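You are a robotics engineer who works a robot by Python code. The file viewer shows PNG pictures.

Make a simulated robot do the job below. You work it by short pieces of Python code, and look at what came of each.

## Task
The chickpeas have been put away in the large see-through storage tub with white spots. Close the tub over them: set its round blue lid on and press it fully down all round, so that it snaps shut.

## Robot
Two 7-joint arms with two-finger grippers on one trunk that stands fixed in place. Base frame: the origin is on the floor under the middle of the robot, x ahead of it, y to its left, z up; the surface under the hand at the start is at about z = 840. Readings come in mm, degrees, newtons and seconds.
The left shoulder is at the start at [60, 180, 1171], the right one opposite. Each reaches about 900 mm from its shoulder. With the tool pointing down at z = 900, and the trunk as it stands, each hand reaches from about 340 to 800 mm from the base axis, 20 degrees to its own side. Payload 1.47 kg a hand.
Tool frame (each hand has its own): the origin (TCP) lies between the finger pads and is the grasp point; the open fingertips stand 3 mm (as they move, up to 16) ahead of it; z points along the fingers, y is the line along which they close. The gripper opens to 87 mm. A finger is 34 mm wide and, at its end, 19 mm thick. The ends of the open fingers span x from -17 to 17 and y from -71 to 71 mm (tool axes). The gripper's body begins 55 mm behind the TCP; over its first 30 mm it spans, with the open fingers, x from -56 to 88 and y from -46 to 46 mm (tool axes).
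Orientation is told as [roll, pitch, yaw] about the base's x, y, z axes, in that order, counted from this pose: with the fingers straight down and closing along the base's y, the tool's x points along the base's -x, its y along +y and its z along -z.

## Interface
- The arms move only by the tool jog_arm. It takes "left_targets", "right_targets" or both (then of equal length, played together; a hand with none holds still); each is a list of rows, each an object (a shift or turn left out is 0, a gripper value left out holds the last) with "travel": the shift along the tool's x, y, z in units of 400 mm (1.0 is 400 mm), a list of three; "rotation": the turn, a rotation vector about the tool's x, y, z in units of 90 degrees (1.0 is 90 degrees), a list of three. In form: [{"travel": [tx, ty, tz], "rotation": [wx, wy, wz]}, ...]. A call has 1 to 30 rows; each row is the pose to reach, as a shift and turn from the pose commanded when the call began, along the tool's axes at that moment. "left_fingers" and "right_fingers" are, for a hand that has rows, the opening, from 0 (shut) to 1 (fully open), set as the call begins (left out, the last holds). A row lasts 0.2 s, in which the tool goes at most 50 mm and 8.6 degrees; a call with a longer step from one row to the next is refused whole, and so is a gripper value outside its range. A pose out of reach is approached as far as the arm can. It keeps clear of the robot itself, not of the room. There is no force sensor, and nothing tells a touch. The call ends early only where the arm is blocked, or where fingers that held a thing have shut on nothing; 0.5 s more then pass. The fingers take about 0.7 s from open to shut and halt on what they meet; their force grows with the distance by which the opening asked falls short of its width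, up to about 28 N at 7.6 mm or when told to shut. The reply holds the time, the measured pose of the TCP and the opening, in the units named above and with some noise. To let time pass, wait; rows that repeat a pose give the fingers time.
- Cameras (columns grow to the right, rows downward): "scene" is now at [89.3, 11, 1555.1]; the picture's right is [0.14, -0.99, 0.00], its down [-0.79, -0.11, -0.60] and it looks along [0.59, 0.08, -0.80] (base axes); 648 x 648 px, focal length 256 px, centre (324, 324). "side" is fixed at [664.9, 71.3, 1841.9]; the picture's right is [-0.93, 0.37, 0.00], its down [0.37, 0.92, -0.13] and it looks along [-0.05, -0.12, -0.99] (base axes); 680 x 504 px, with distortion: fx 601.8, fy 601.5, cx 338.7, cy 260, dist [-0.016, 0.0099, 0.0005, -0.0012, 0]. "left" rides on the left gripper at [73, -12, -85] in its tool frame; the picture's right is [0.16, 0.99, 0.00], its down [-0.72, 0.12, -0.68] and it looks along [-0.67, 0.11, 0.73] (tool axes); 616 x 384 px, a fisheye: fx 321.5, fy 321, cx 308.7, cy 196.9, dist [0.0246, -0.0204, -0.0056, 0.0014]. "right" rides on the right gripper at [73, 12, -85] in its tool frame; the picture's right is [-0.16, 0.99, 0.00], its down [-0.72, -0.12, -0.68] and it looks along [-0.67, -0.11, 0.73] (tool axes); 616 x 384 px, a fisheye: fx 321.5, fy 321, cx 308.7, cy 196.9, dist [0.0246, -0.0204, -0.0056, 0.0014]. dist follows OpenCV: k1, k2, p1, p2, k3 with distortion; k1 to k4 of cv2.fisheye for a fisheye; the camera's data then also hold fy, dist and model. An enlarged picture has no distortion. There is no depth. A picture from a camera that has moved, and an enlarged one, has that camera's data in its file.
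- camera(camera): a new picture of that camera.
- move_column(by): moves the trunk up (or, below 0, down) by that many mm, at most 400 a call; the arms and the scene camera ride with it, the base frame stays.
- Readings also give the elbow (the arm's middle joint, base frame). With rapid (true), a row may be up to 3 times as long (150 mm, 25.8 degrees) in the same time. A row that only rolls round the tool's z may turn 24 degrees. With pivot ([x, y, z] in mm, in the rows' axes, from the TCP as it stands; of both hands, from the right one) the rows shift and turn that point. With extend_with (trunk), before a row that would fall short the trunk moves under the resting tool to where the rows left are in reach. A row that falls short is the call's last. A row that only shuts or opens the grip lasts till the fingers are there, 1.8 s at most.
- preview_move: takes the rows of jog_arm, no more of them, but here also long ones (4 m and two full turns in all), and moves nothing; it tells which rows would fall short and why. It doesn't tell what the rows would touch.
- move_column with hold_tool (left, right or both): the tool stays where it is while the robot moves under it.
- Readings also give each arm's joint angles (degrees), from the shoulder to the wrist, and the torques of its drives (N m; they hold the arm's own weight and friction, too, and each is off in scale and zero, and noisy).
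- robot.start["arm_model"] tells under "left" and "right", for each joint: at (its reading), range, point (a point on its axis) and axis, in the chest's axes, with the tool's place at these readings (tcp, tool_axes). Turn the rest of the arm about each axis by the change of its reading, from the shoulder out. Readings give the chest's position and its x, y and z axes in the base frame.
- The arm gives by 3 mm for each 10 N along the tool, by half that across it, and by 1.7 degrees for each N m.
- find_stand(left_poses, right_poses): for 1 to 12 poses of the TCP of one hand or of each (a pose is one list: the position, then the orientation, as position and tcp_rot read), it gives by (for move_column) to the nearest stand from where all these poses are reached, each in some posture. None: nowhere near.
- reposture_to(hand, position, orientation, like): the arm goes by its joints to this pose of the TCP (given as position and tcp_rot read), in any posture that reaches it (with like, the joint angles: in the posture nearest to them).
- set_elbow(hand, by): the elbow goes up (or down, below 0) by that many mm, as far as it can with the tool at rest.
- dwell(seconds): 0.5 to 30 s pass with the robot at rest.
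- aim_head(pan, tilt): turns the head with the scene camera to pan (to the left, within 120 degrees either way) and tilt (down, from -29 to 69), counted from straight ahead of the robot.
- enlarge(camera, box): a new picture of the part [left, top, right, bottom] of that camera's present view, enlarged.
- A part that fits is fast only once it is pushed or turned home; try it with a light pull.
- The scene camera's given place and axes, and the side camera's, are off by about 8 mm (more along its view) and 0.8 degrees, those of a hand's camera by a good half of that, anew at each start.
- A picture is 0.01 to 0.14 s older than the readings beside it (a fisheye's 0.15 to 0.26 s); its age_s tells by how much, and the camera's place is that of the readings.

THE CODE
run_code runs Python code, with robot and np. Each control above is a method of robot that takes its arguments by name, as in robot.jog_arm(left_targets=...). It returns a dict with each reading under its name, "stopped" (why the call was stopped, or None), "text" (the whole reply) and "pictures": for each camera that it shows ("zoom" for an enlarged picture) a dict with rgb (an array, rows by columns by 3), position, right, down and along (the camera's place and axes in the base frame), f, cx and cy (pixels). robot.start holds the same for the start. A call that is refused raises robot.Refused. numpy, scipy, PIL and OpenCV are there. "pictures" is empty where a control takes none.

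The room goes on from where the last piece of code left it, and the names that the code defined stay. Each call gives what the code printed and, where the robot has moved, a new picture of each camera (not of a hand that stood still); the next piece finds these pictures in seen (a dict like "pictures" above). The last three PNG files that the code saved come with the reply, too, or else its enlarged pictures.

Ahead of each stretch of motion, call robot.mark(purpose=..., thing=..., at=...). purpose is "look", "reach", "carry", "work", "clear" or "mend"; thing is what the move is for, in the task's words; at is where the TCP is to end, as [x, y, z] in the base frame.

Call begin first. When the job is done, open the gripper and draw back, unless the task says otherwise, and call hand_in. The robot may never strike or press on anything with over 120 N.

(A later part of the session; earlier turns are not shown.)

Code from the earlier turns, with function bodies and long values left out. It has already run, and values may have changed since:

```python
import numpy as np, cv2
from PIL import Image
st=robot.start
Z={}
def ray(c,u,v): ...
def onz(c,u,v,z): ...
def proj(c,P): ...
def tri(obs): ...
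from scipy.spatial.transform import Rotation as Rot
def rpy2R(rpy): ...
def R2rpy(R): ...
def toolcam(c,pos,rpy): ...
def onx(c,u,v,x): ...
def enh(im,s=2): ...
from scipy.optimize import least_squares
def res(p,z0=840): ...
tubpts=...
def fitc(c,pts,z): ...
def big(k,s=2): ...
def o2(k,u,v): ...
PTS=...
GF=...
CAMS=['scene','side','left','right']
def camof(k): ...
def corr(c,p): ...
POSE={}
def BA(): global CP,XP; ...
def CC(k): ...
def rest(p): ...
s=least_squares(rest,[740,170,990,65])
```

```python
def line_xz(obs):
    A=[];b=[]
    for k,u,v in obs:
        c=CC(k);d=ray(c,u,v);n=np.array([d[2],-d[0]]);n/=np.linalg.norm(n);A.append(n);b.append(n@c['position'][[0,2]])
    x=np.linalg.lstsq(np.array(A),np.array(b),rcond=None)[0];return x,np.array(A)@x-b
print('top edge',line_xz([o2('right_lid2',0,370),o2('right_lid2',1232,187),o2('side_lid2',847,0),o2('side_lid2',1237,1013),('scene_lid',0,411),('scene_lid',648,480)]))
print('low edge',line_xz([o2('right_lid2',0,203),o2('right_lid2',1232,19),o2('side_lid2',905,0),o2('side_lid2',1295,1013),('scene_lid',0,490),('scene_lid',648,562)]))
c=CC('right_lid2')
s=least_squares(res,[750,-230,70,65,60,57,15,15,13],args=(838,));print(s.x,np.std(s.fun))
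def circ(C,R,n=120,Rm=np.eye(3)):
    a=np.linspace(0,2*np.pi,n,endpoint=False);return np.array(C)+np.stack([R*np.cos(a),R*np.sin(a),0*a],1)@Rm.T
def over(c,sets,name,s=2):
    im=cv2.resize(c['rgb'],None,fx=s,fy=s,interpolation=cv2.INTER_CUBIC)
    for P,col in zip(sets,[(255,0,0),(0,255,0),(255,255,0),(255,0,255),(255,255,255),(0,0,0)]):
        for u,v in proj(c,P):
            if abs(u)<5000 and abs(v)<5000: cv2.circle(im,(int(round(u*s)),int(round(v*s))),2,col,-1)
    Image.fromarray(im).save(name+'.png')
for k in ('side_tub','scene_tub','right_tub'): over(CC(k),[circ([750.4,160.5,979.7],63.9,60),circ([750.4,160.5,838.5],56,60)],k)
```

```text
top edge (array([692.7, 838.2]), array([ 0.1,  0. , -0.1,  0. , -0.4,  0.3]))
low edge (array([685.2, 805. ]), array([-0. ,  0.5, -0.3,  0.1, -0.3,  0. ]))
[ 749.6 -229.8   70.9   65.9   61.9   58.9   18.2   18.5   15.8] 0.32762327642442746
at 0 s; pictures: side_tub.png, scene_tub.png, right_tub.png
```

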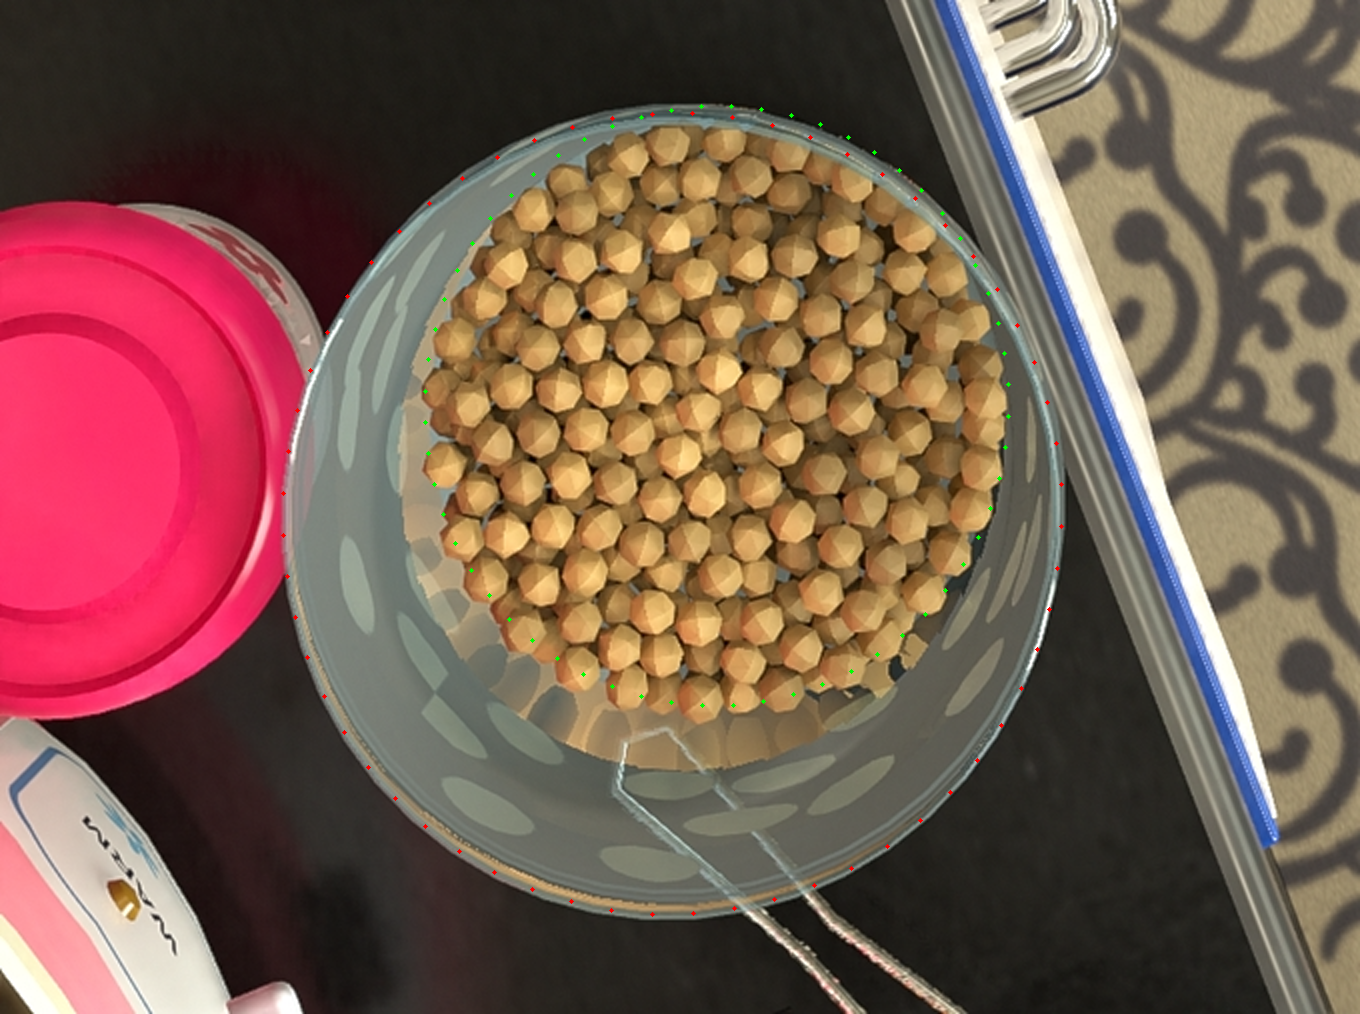

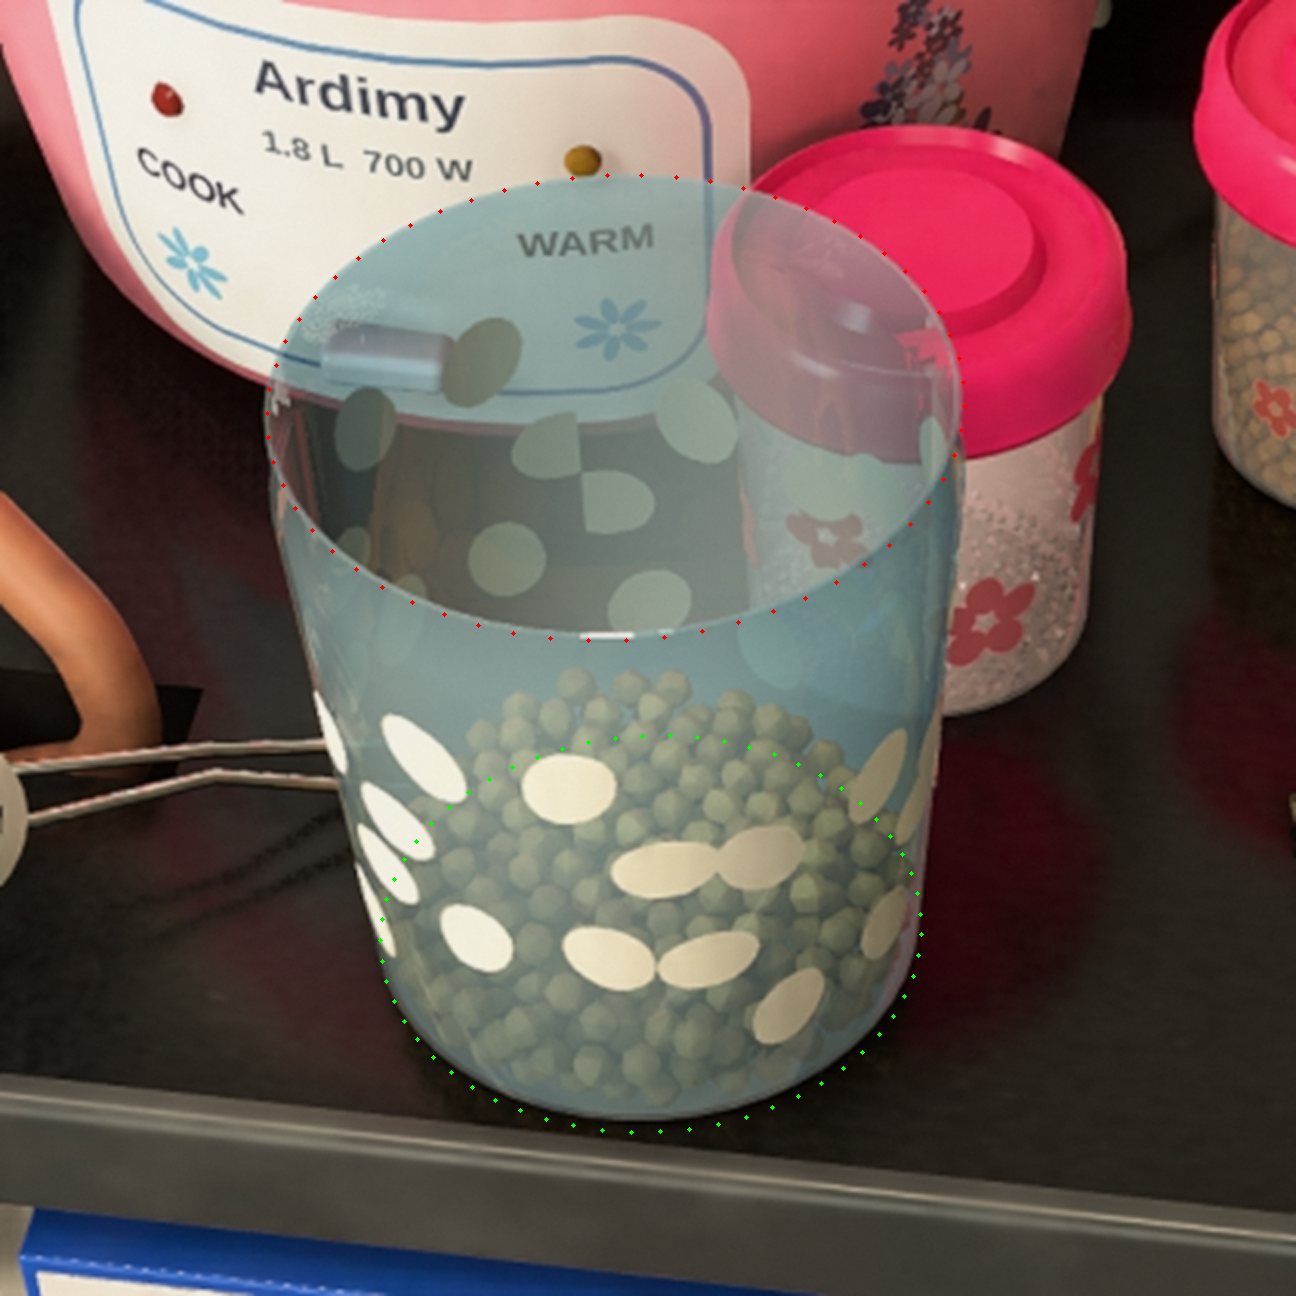

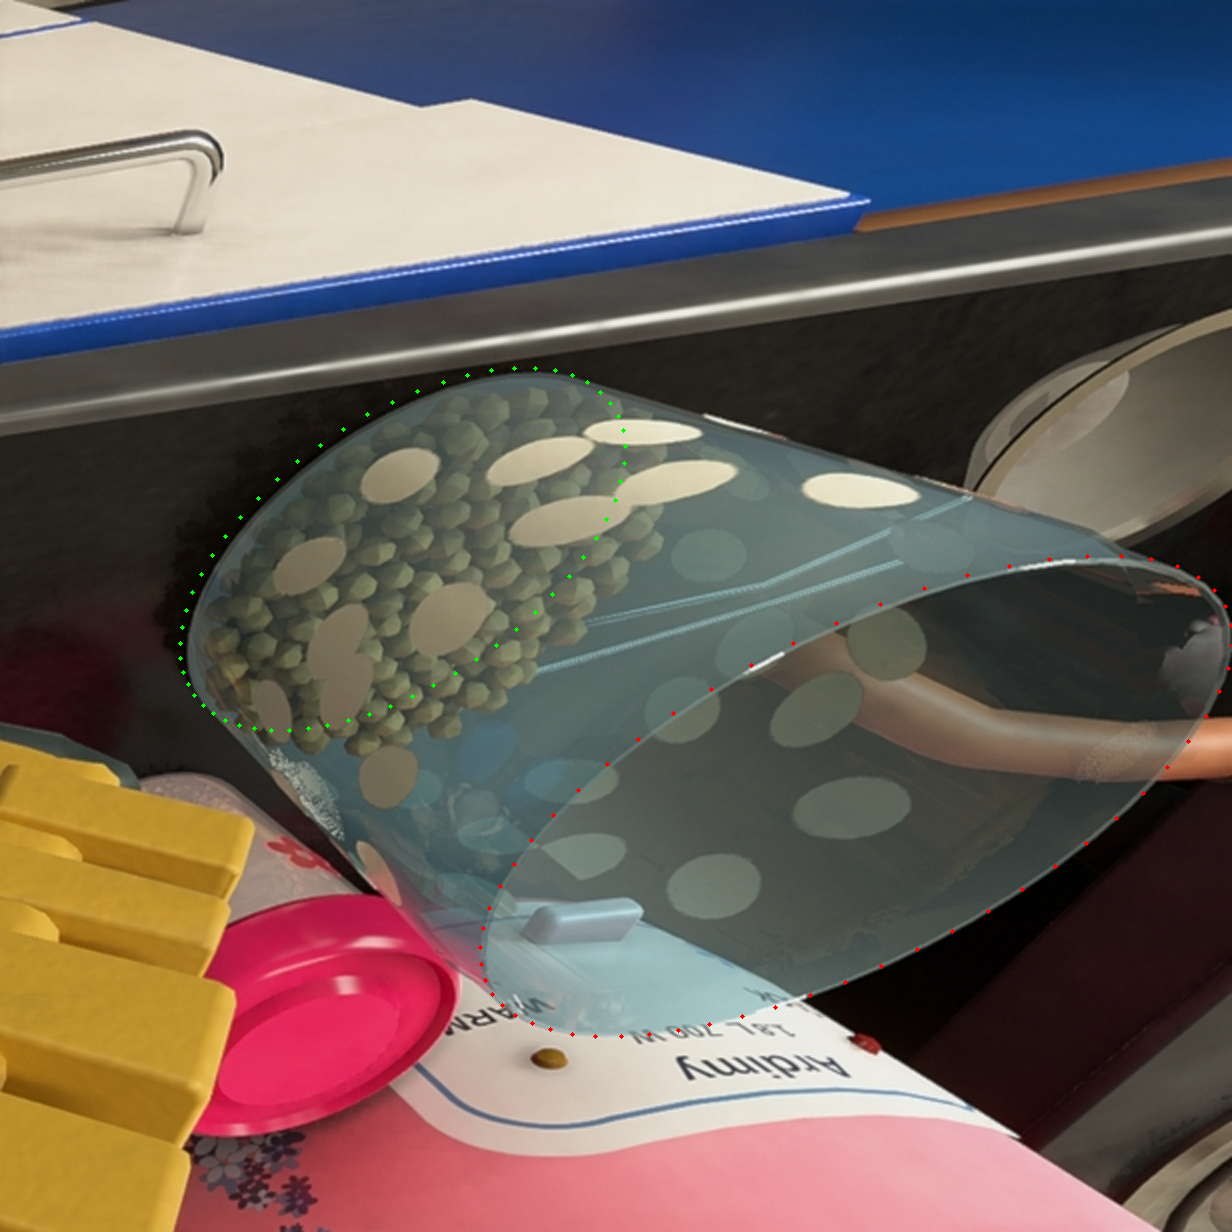

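```python
from scipy.spatial.transform import Slerp
def Rhand(pitch,head=0,side=-1):
    t=np.radians(pitch);z=np.array([np.cos(t),0,-np.sin(t)]);x=np.array([0,side,0.]);y=np.cross(z,x)
    return Rot.from_euler('z',head,degrees=True).as_matrix()@np.stack([x,y,z],1)
CMD={h:(np.array(st[h+'_position'],float),rpy2R(st[h+'_tcp_rot'])) for h in('left','right')}
def rows(h,poses):
    p0,Rc=CMD[h]
    return [{'travel':(Rc.T@(np.array(p)-p0)/400).tolist(),'rotation':(Rot.from_matrix(Rc.T@R).as_rotvec(degrees=True)/90).tolist()} for p,R in poses]
for side in(-1,1):
    Rg=Rhand(25,0,side)
    ps=[([620,-229.5,872],Rg),([672,-229.5,850],Rg),([672,-229.5,900],Rg),([677,133,1030],Rhand(25,20,side)),([677,133,980],Rhand(25,20,side)),([640,120,1030],Rhand(35,20,side)),([750,160,1040],Rhand(80,20,side)),([750,160,1000],Rhand(90,20,side)),([812,160,1000],Rhand(90,20,side))]
    r=robot.preview_move(right_targets=rows('right',ps));print(side,r)
    r=robot.preview_move(right_targets=rows('right',ps[:2]));print(side,r)
c1=toolcam(CC('r_f1'),st['right_position'],st['right_tcp_rot']);c2=toolcam(CC('r_f2'),st['right_position'],st['right_tcp_rot'])
for nm,u,v in [('pad tip in',355,57),('pad step',385,102),('pad base',500,279),('tip',320,51),('tip out',258,92),('rib1 out',215,118)]:
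    print(nm,onx(c1,u,v,17),onx(c1,u,v,15))
for nm,u,v in [('pad tip in',253,68),('pad step',228,125),('pad base',98,315),('tip',283,57),('tip out',360,80),('rib1 out',408,97)]:
    print(nm,onx(c2,u,v,17),onx(c2,u,v,15))
```

```text
-1 {'stopped': None, 'text': 'right hand would fall short: row 7, 8, 9 (row 7: the arm is stretched; short by 16.0 mm and 6.0 degrees; no clear posture reaches the last pose from here; with extend_with the robot looks for a place from which the rows are in reach)', 'right hand would fall short': 'row 7, 8, 9 (row 7: the arm is stretched; short by 16.0 mm and 6.0 degrees; no clear posture reaches the last pose from here; with extend_with the robot looks for a place from which the rows are in reach)', 'pictures': {}}
-1 {'stopped': None, 'text': 'every row is in reach', 'every row is in reach': '', 'pictures': {}}
1 {'stopped': None, 'text': 'right hand would fall short: row 7, 8, 9 (row 7: the arm is stretched; short by 15.0 mm and 6.0 degrees; no clear posture reaches the last pose from here; with extend_with the robot looks for a place from which the rows are in reach)', 'right hand would fall short': 'row 7, 8, 9 (row 7: the arm is stretched; short by 15.0 mm and 6.0 degrees; no clear posture reaches the last pose from here; with extend_with the robot looks for a place from which the rows are in reach)', 'pictures': {}}
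1 {'stopped': None, 'text': 'every row is in reach', 'every row is in reach': '', 'pictures': {}}
pad tip in [ 17.  -53.7  -2.3] [ 15.  -55.9   0.7]
pad step [ 17.  -43.4 -15.5] [ 15.  -45.2 -13. ]
pad base [ 17.  -17.7 -48.9] [ 15.  -18.7 -47.6]
tip [ 17.  -61.6   1. ] [ 15.  -64.1   4. ]
tip out [ 17.  -68.4  -8.9] [ 15.  -71.2  -6.3]
rib1 out [ 17.  -73.1 -14.5] [ 15. -76. -12.]
pad tip in [17.  55.6 -1. ] [15.  57.2  2. ]
pad step [ 17.   45.9 -16. ] [ 15.   47.2 -13.6]
pad base [ 17.   19.2 -48.9] [ 15.   19.5 -47.6]
tip [17.  61.6  1.3] [15.  63.4  4.3]
tip out [17.  69.5 -8.4] [15.  71.6 -5.7]
rib1 out [ 17.   73.4 -14.3] [ 15.   75.7 -11.8]
at 0 s; pictures: scene, side
```

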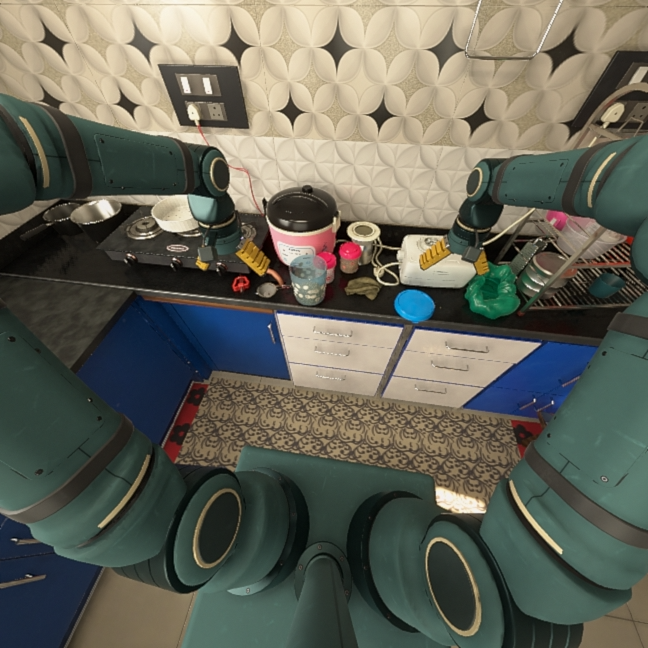

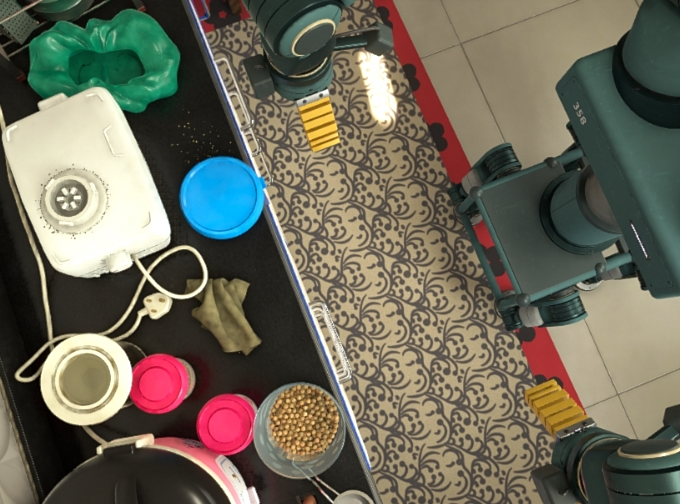

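```python
from scipy.special import comb
def ease(n): 
    t=np.arange(1,n+1)/n;return 0.5-0.5*np.cos(np.pi*t)
def path(h,p1,R1,n,via=()):
    p0,Ra=CMD[h];cp=np.array([p0,*via,p1],float);m=len(cp)-1
    sl=Slerp([0,1],Rot.from_matrix([Ra,R1]));out=[]
    for s in np.clip(ease(n),0,1):
        w=np.array([comb(m,i)*s**i*(1-s)**(m-i) for i in range(m+1)]);out.append((w@cp,sl(s).as_matrix()))
    return out
NOW=dict(st)
def play(h,poses,fingers=None,quiet=False):
    kw={h+'_targets':rows(h,poses)}
    if fingers is not None: kw[h+'_fingers']=fingers
    r=robot.jog_arm(**kw);CMD[h]=(np.array(poses[-1][0],float),poses[-1][1]);NOW.update(r)
    if not quiet: print(r['text'])
    print('stopped',r['stopped'],'cmd',CMD[h][0],R2rpy(CMD[h][1]))
    return r
Rg=Rhand(25,0,-1);G=np.array([674.5,-229.5,850.])
pre=G-40*Rg[:,2]
ps=path('right',pre,Rg,22,via=[[570,-225,930]])
print(robot.preview_move(right_targets=rows('right',ps))['text'])
robot.mark(purpose='reach',thing='round blue lid',at=G.tolist())
r=play('right',ps,fingers=0.42)
```

```text
every row is in reach
clock: 5.1
left_position: [480.4, 258.7, 1194.4]
left_tcp_rot: [0.0, 0.0, 0.0]
left_gripper_width: 86.6
left_joint angles: [1.7, 10.8, 1.9, 106.4, -22.7, 64.7, 10.3]
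left_joint torques: [-4.27, -14.15, 3.18, -6.66, 0.01, 0.04, 0.1]
left_elbow: [166.4, 299.4, 1497.5]
right_position: [637.7, -230.7, 867.0]
right_tcp_rot: [-64.9, 0.0, 90.2]
right_gripper_width: 38.5
right_joint angles: [-36.6, 102.2, -68.7, 110.0, 0.1, -65.3, -28.6]
right_joint torques: [-6.79, -16.81, -10.75, 0.46, 0.92, -0.45, 0.04]
right_elbow: [365.2, 21.6, 1149.9]
right joints allow a turn about the tool's z of: [360.0, -160.0]
trunk travel left (down, up): [-170.0, 60.0]
chest position: [30.9, -1.0, 1170.6]
chest axes: [[1.0, 0.0, 0.0001], [0.0, 1.0, 0.0], [-0.0001, 0.0, 1.0]]
head pan, tilt: [7.9, 53.3]
stopped None cmd [ 638.2 -229.5  866.9] [-65.   0.  90.]
at 5 s; pictures: scene, right, side
```

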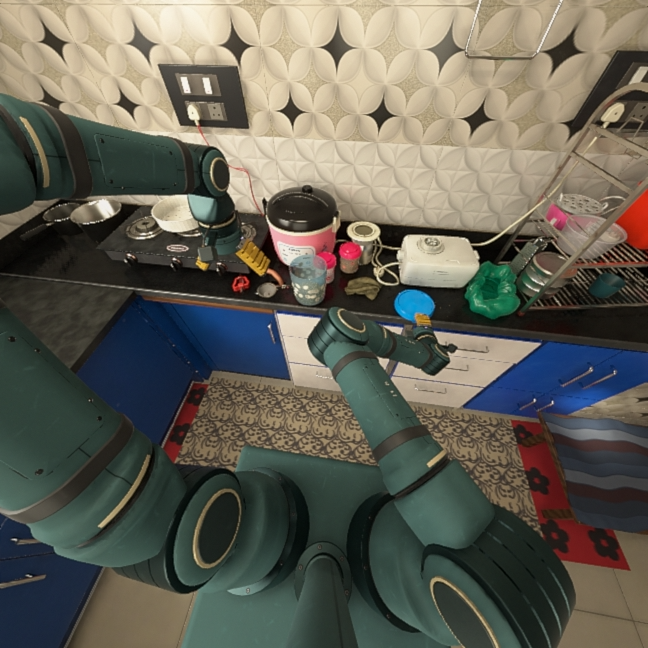

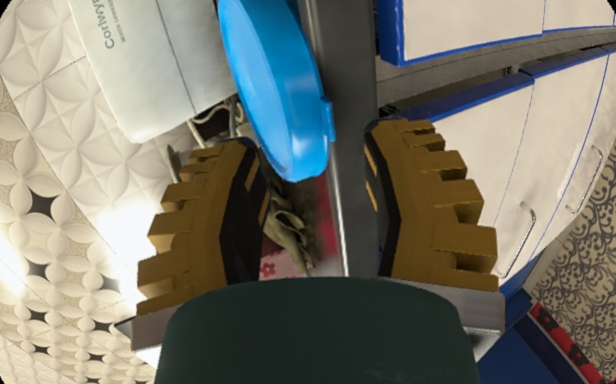

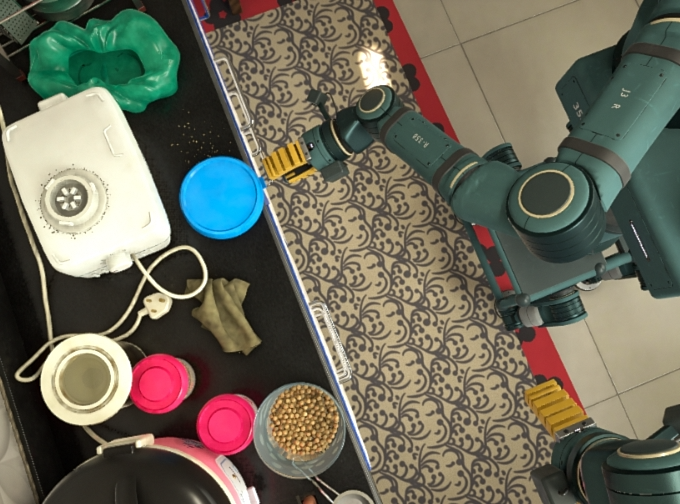

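```python
def snap(k,box):
    Z[k]=robot.enlarge(camera=camof(k),box=box)['pictures']['zoom'];POSE[k]=dict(NOW);big(k);return Z[k]
snap('right_p1',[170,40,470,300]);snap('side_p1',[235,120,345,205]);snap('scene_p1',[390,283,460,353]);
```

```text
at 5 s; pictures: right_p1.png, side_p1.png, scene_p1.png
```

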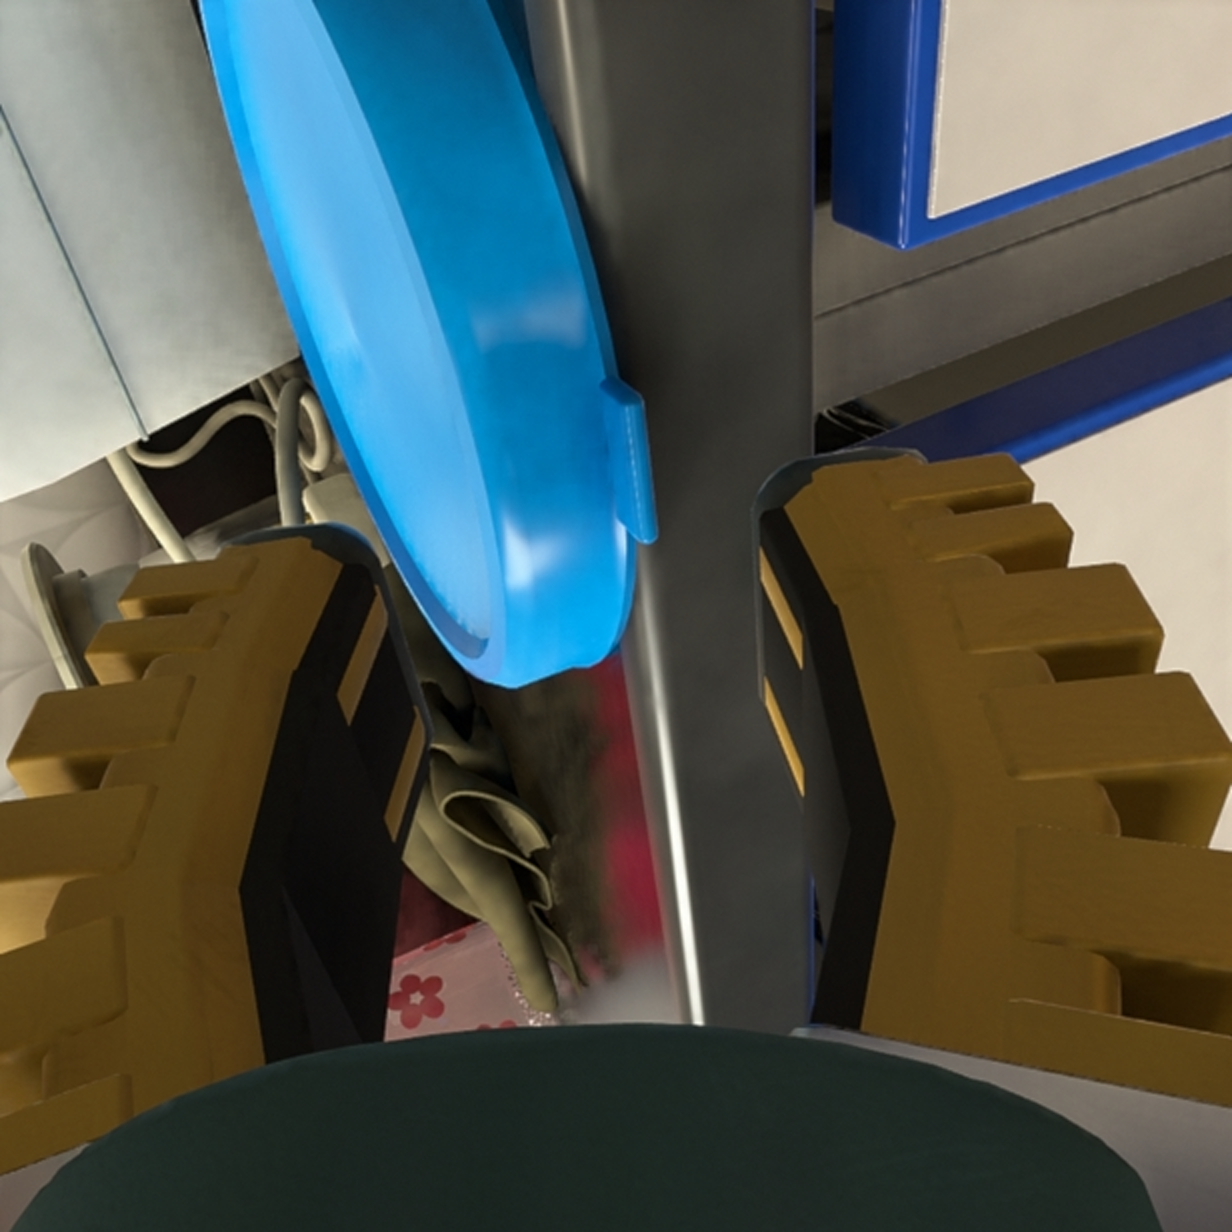

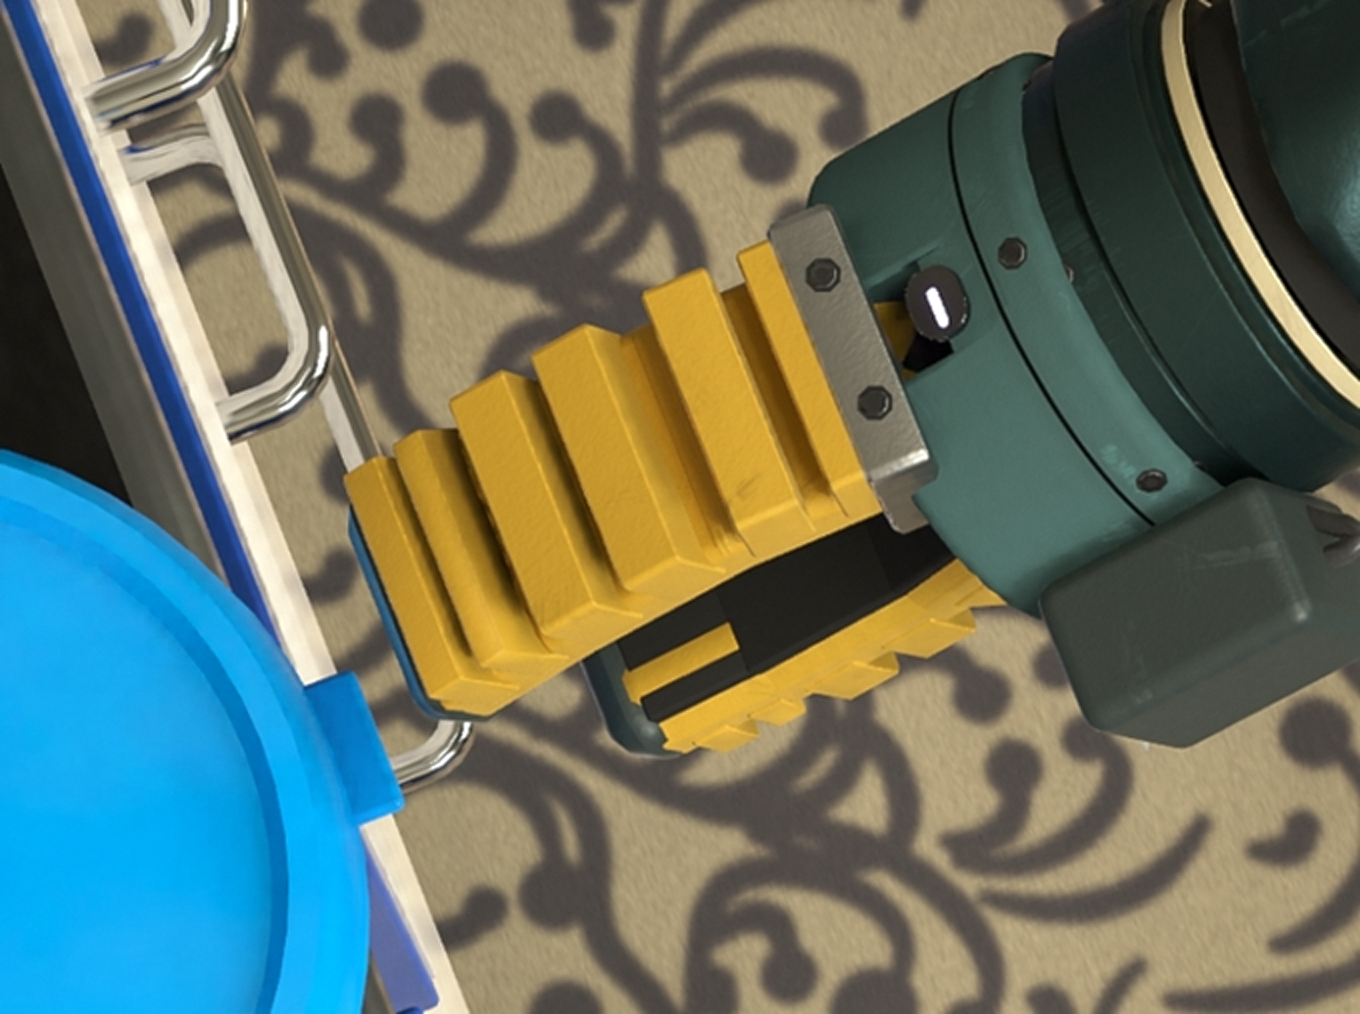

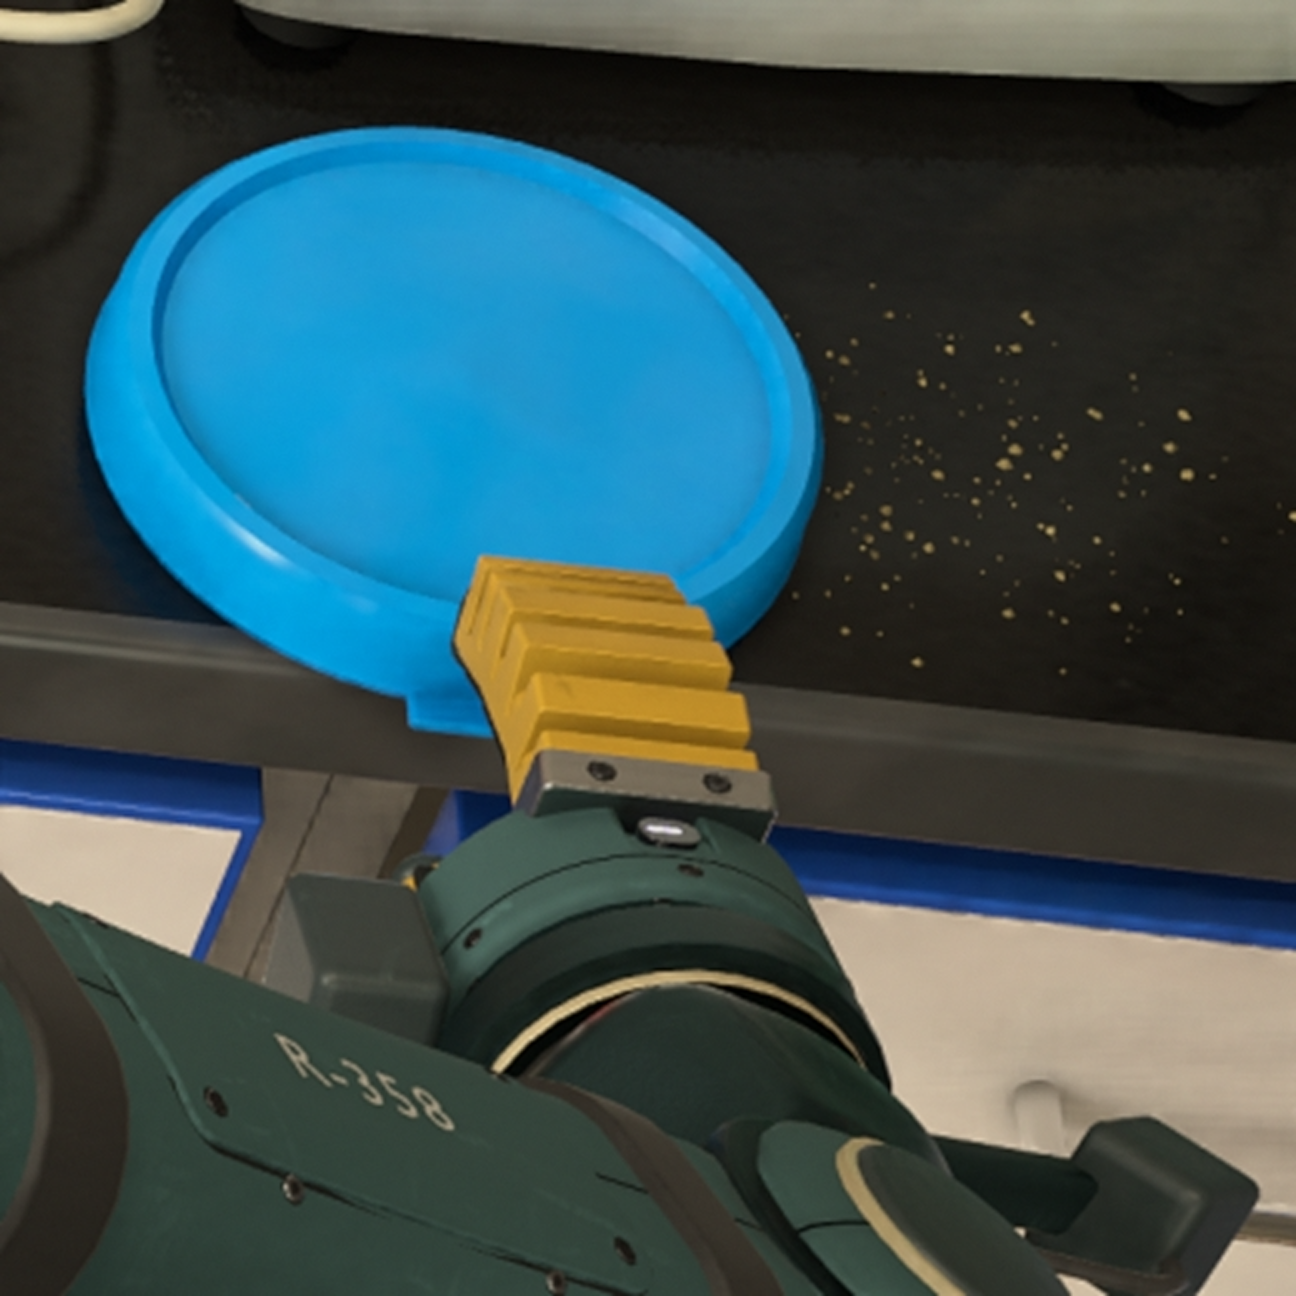

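```python
PTS['t1'].append(o2('right_p1',638,398));PTS['t2'].append(o2('right_p1',651,540));PTS['d1'].append(o2('right_p1',930,217))
GF+=[(2,'right',0,-1,o2('side_p1',1012,252)),(2,'right',0,-1,o2('scene_p1',690,869)),(2,'left',0,-1,o2('side_lg',773,613)),(2,'right',0,1,o2('side_a',1021,283)),
(3,'right',1,-1,o2('side_p1',822,273)),(3,'right',-1,-1,o2('side_p1',875,401)),(3,'right',1,-1,o2('scene_p1',716,782)),(3,'right',-1,-1,o2('scene_p1',601,769)),
(4,'right',-1,-1,o2('side_p1',1151,480)),(4,'right',-1,-1,o2('scene_p1',471,937)),(4,'left',-1,-1,o2('side_lg',559,899)),(4,'right',-1,1,o2('side_a',830,251)),(4,'right',1,1,('scene_rg',331,367)),(4,'left',1,-1,('scene_lg',290,361))]
G0=[10,38,-65,17,71,-14,0,37,-85,10,38,-65,30,20,-85]
def BA():
    names=list(PTS);o=24+len(G0)
    X0=np.array([tri([(Z[k],u,v) for k,u,v in PTS[n]])[0] for n in names])
    p0=np.r_[np.zeros(24),G0,X0.ravel()]
    def f(p,det=False):
        cp={n:p[6*i:6*i+6] for i,n in enumerate(CAMS)};C={}
        def gc(k):
            if k not in C: C[k]=corr(Z[k],cp[camof(k)])
            return C[k]
        X=p[o:].reshape(-1,3);r=[];D=[]
        for n,P in zip(names,X):
            for k,u,v in PTS[n]:
                e=(proj(gc(k),P)[0]-[u,v]);r+=list(e/(1.5 if n[0] in 'hw' or k.startswith('right_p') else 0.7));D.append((n,k,e))
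        for fi,h,sx,sy,(k,u,v) in GF:
            s=POSE.get(k,st)
            P=np.array(s[h+'_position'])+rpy2R(s[h+'_tcp_rot'])@(p[24+3*fi:27+3*fi]*[sx,sy,1])
            c=gc(k);sg=0.5*c['f']/np.linalg.norm(P-c['position'])
            e=proj(c,P)[0]-[u,v];r+=list(e/sg);D.append((fi,k,e))
        for n in CAMS:
            sp=np.array([5,5,8,.5,.5,.5])*(1 if n[0]=='s' else .55);r+=list(cp[n]/sp)
        r+=list((p[24:o]-G0)/100)
        return D if det else np.array(r)
    s=least_squares(f,p0,loss='soft_l1',x_scale='jac')
    cov=np.linalg.inv(s.jac.T@s.jac);sd=np.sqrt(np.diag(cov))
    global CP,XP
    CP={n:s.x[6*i:6*i+6] for i,n in enumerate(CAMS)};XP=dict(zip(names,s.x[o:].reshape(-1,3)))
    for i,n in enumerate(CAMS): print(n,CP[n].round(2).tolist(),sd[6*i:6*i+6].round(2).tolist())
    print(s.x[24:o])
    for i,n in enumerate(names):
        if n[0] in 'ctds': print(n,XP[n],sd[o+3*i:o+3+3*i])
    print([(a,b,e.round(1).tolist()) for a,b,e in f(s.x,True) if np.linalg.norm(e)>2])
BA()
s=least_squares(rest,[740,170,990,65],loss='soft_l1',f_scale=.4);print('tub',s.x,np.std(s.fun))
print('top edge',line_xz([o2('right_lid2',0,370),o2('right_lid2',1232,187),o2('side_lid2',847,0),o2('side_lid2',1237,1013),('scene_lid',0,411),('scene_lid',648,480),o2('right_p1',675,1020),o2('right_p1',525,0)]))
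print('low edge',line_xz([o2('right_lid2',0,203),o2('right_lid2',1232,19),o2('side_lid2',905,0),o2('side_lid2',1295,1013),('scene_lid',0,490),('scene_lid',648,562),o2('right_p1',815,0),o2('right_p1',813,400)]))
c=CC('right_lid2');s=least_squares(res,[750,-230,70,65,60,57,15,15,13],args=(XP['c1'][2]-.5,));print(s.x,np.std(s.fun))
ct=toolcam(CC('right_p1'),NOW['right_position'],NOW['right_tcp_rot'])
def sym(ct,a,b):
    s=least_squares(lambda p:np.r_[proj(ct,p)[0]-np.array(a)/2,proj(ct,p*[-1,1,1])[0]-np.array(b)/2],[10,0,0.]);return s.x,s.fun.round(1)
print('lower pad front',sym(ct,(760,514),(763,705)))
print('lower stripe front outer',sym(ct,(759,547),(765,702)),'inner',sym(ct,(761,580),(765,678)))
print('lower stripe back outer',sym(ct,(803,638),(804,797)))
print('upper stripe front outer',sym(ct,(379,590),(423,737)),'back',sym(ct,(337,697),(395,843)))
for nm,u,v in [('tip',757,495),('tip',775,470),('tip',810,455),('tip',880,447),('knee',850,820),('utip',378,560),('utip',355,532),('utip',320,522),('uknee',280,880)]: print(nm,onx(ct,u,v,17),onx(ct,u,v,14),onx(ct,u,v,11))
```

```text
scene [1.21, -1.32, -3.71, 0.19, -0.24, -0.19] [0.93, 1.93, 1.27, 0.14, 0.08, 0.05]
side [7.33, -5.34, 6.56, 0.08, -0.07, -0.22] [1.28, 1.23, 1.3, 0.1, 0.1, 0.07]
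left [4.2, -0.24, 0.14, -0.29, 0.2, 0.18] [0.87, 0.84, 1.0, 0.14, 0.05, 0.06]
right [-1.31, -0.04, -1.19, -0.43, 0.13, -0.43] [0.37, 0.77, 0.67, 0.13, 0.07, 0.07]
[  9.2  37.  -70.   16.   74.3 -14.1   0.   35.5 -89.3   9.3  39.1 -64.4
  30.2  18.  -88.8]
c1 [ 704.1 -317.2  839.1] [0.7 0.5 0.7]
c2 [ 752.4 -395.6  838.9] [0.8 0.6 0.8]
c3 [ 799.3 -350.6  839.2] [0.8 0.6 0.7]
c4 [ 776.3 -378.   839.2] [0.8 0.6 0.8]
c5 [ 710.1 -304.2  839.2] [0.7 0.5 0.7]
cook [874.5 278.7 942.2] [2.9 1.1 2.1]
d1 [ 682.7 -245.9  789.9] [0.8 0.4 0.6]
d2 [ 682.7 -200.   790.2] [0.9 0.5 0.8]
d3 [682.8 280.4 790.2] [1.2 1.2 1.3]
d4 [689.5 280.8  99.5] [2.7 1.9 4.5]
s1 [688.8 159.  942.9] [0.8 0.7 0.8]
s2 [693.  154.9 894.1] [0.9 0.7 0.9]
s3 [697.8 136.4 891.6] [0.9 0.7 0.9]
s4 [708.3 123.4 869.2] [1.  0.7 0.9]
t1 [ 673.8 -240.5  840.4] [0.7 0.3 0.6]
t2 [ 673.9 -219.2  840.1] [0.7 0.3 0.6]
[('t2', 'right_p1', [1.2, 1.6]), (1, 'side_lg', [2.1, -1.0]), (2, 'side_p1', [2.6, 0.7]), (2, 'side_lg', [-2.3, 0.0]), (4, 'side_lg', [-0.3, 2.1]), (4, 'side_a', [2.3, 2.2]), (4, 'scene_lg', [2.8, -0.2])]
tub [752.1 160.1 980.8  63.8] 1.2466213325528153
top edge (array([694.4, 838.9]), array([ 0.1,  0.1, -0.1,  0.1, -0.4,  0.2,  0.1, -0. ]))
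low edge (array([687.2, 805.5]), array([-0.1,  0.5, -0.3,  0.1, -0.2, -0.1, -0. ,  0.1]))
[ 751.5 -230.2   71.    66.1   62.1   59.    18.4   18.7   16. ] 0.3262377372780788
lower pad front (array([12.7, 19.8, 10.8]), array([-1. ,  0. ,  1.1, -0. ]))
lower stripe front outer (array([10.3, 19.5,  8.7]), array([ 0., -0., -0.,  0.])) inner (array([ 6.5, 19.6,  8.4]), array([ 0.1, -0. , -0.1,  0. ]))
lower stripe back outer (array([10.3, 21.5, -6.2]), array([-0.,  0.,  0., -0.]))
upper stripe front outer (array([ 10.4, -19.3,   9.3]), array([-0.8,  0.3,  0.9, -0.3])) back (array([ 10.3, -21. ,  -6.9]), array([ 0.4, -0.2, -0.5,  0.2]))
tip [ 17.   52.1 -50.5] [ 14.   54.3 -48.7] [ 11.   56.5 -46.9]
tip [ 17.   55.5 -47.6] [ 14.   57.9 -45.7] [ 11.   60.3 -43.7]
tip [ 17.   60.  -46.1] [ 14.   62.6 -44. ] [ 11.   65.2 -42. ]
tip [ 17.   67.2 -45.8] [ 14.   70.2 -43.8] [ 11.   73.1 -41.7]
knee [ 17.   43.  -77.4] [ 14.   44.7 -77. ] [ 11.   46.4 -76.6]
utip [ 17.   11.7 -54.8] [ 14.   11.8 -53.2] [ 11.   11.9 -51.6]
utip [ 17.    9.6 -51.2] [ 14.    9.5 -49.5] [ 11.    9.5 -47.7]
utip [ 17.    5.7 -49.6] [ 14.    5.5 -47.8] [ 11.    5.2 -45.9]
uknee [ 17.    1.1 -80.3] [ 14.    0.7 -80.1] [ 11.    0.2 -79.8]
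at 5 s; pictures: none, as the robot has not moved
```

```python
for nm,u,v in [('tip',757,495),('tip',775,470),('tip',810,455),('tip',880,447),('rib1',1007,453),('knee',850,820),('kneeY',893,822),('base',815,1025),('baseY',861,1028),('stepY',838,604),('tipY',783,507),('utip',378,560),('utip',355,532),('utip',320,522),('uknee',280,880),('ukneeY',240,888),('ubaseY',264,1062),('utipY',345,565)]: print(nm,onx(ct,u/2,v/2,17),onx(ct,u/2,v/2,14),onx(ct,u/2,v/2,11))
for nm,u,v in [('pad tip in',355,57),('pad step',385,102),('pad base',500,279),('tip',320,51),('tip out',258,92),('rib1 out',215,118),('tipY',345,66),('baseY',475,289)]:
    print(nm,onx(c1,u,v,17),onx(c1,u,v,14))
snap('right_p2',[260,70,400,210]);
```

```text
tip [17.  19.4  7.4] [14.  19.9 12.2] [11.  20.4 17. ]
tip [17.  21.6 11.4] [14.  22.2 16.4] [11.  22.8 21.5]
tip [17.  25.2 13.3] [14.  26.  18.4] [11.  26.8 23.6]
tip [17.  31.8 13.1] [14.  32.9 18.2] [11.  34.1 23.3]
rib1 [17.  42.5  9. ] [14.  44.2 13.9] [11.  45.9 18.8]
knee [ 17.   20.5 -34. ] [ 14.   21.  -31.4] [ 11.   21.6 -28.7]
kneeY [ 17.   23.2 -34.6] [ 14.   23.8 -31.9] [ 11.   24.5 -29.3]
base [ 17.   15.7 -49.3] [ 14.   16.  -47.4] [ 11.   16.3 -45.5]
baseY [ 17.   18.2 -49.7] [ 14.   18.7 -47.8] [ 11.   19.1 -46. ]
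stepY [ 17.   23.7 -10.6] [14.  24.5 -6.7] [11.  25.2 -2.8]
tipY [17.  21.4  4.8] [14.  22.   9.5] [11.  22.6 14.2]
utip [ 17.  -16.8   4.6] [ 14.  -18.2   9.3] [ 11.  -19.6  14. ]
utip [ 17.  -19.9  10.2] [ 14.  -21.4  15.1] [ 11.  -23.   20.1]
utip [ 17.  -23.9  12.9] [ 14.  -25.7  18.1] [ 11.  -27.5  23.2]
uknee [ 17.  -19.  -34.4] [ 14.  -20.5 -31.7] [ 11.  -22.  -29.1]
ukneeY [ 17.  -21.8 -34.8] [ 14.  -23.5 -32.1] [ 11.  -25.1 -29.5]
ubaseY [ 17.  -17.2 -48.8] [ 14.  -18.6 -46.9] [ 11. -20. -45.]
utipY [ 17.  -20.1   4.5] [ 14.  -21.6   9.1] [ 11.  -23.2  13.8]
pad tip in [ 17.  -53.7  -2.3] [ 14.  -57.    2.1]
pad step [ 17.  -43.4 -15.5] [ 14.  -46.2 -11.8]
pad base [ 17.  -17.7 -48.9] [ 14.  -19.2 -47. ]
tip [ 17.  -61.6   1. ] [ 14.  -65.4   5.5]
tip out [ 17.  -68.4  -8.9] [ 14.  -72.5  -4.9]
rib1 out [ 17.  -73.1 -14.5] [ 14.  -77.4 -10.8]
tipY [ 17.  -54.6  -4.6] [ 14.  -57.9  -0.3]
baseY [ 17.  -20.4 -49.9] [ 14.  -22.  -48.1]
at 5 s; pictures: right_p2.png
```

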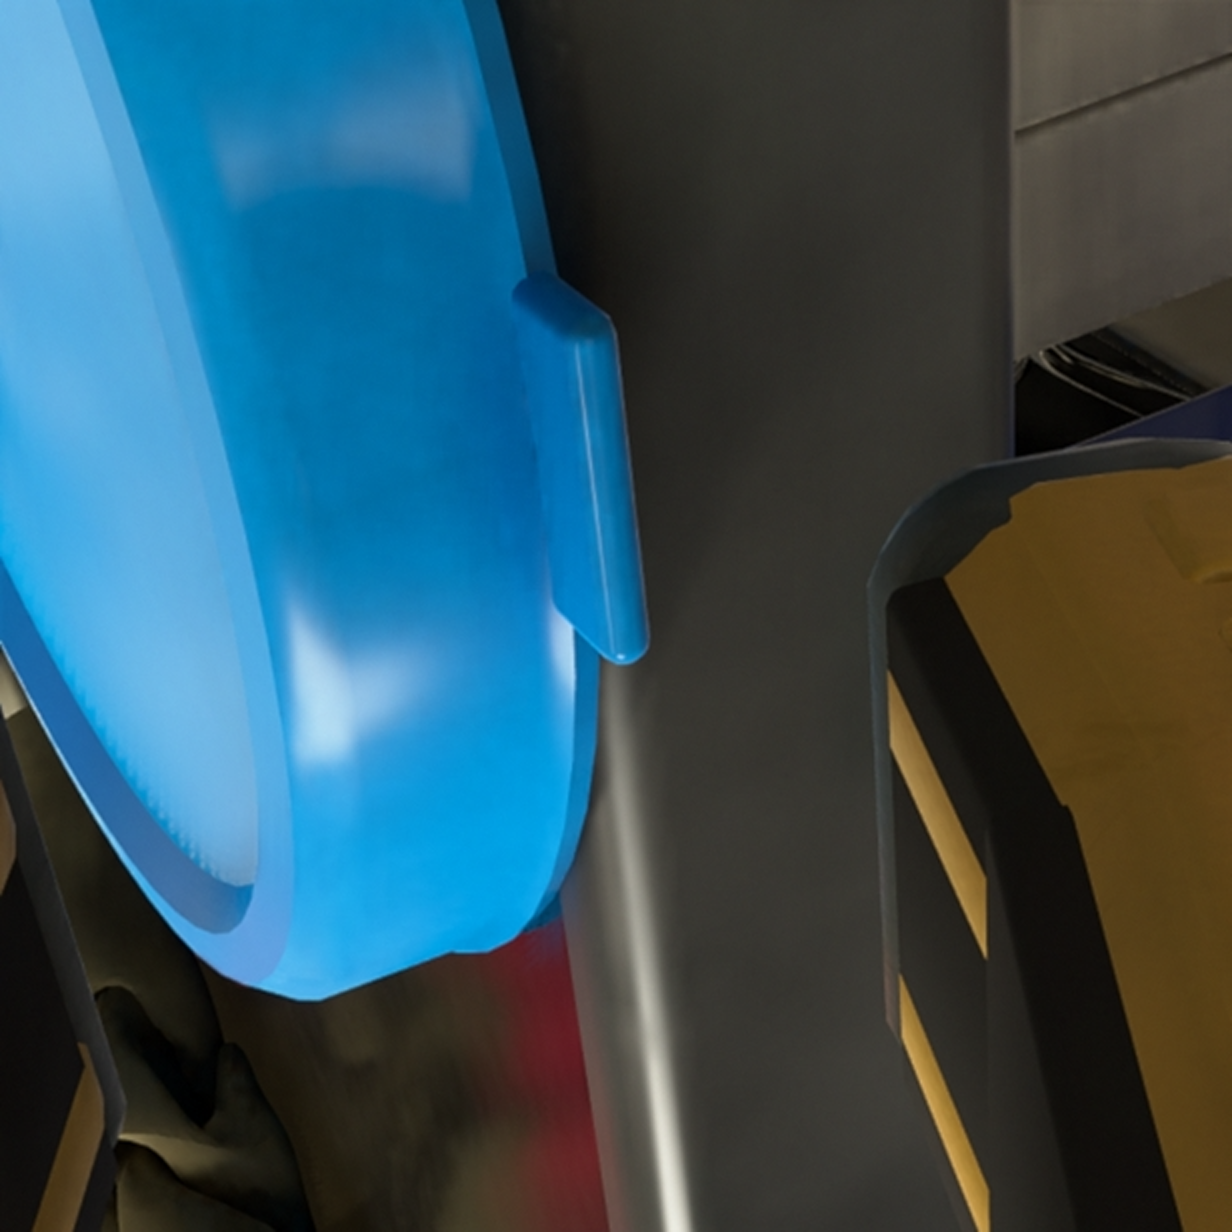

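```python
Rg=Rhand(20,0,-1);G=np.array([676.4,-229.2,852.3])
robot.mark(purpose='reach',thing='round blue lid',at=G.tolist())
r=play('right',path('right',G,Rg,6))
snap('right_p3',[170,40,470,300]);snap('side_p3',[175,135,315,245]);
```

```text
clock: 6.8
left_position: [480.5, 258.8, 1194.5]
left_tcp_rot: [0.0, 0.0, 0.0]
left_gripper_width: 86.6
left_joint angles: [1.7, 10.8, 1.9, 106.3, -22.7, 64.7, 10.3]
left_joint torques: [-3.65, -13.83, 3.44, -6.39, 0.07, 0.0, 0.06]
left_elbow: [166.4, 299.4, 1497.5]
right_position: [676.9, -230.3, 853.2]
right_tcp_rot: [-70.1, 0.1, 90.1]
right_gripper_width: 38.5
right_joint angles: [-31.7, 102.3, -66.3, 100.5, 6.1, -63.1, -35.2]
right_joint torques: [-7.53, -18.46, -10.25, 0.28, 0.93, -0.73, 0.03]
right_elbow: [380.9, 0.1, 1138.3]
right joints allow a turn about the tool's z of: [360.0, -150.0]
trunk travel left (down, up): [-170.0, 60.0]
chest position: [31.0, -0.9, 1170.1]
chest axes: [[1.0, 0.0, 0.0], [0.0, 1.0, -0.0001], [0.0, 0.0001, 1.0]]
head pan, tilt: [7.9, 53.3]
stopped None cmd [ 676.4 -229.2  852.3] [-70.   0.  90.]
at 7 s; pictures: scene, right, side, right_p3.png, side_p3.png
```

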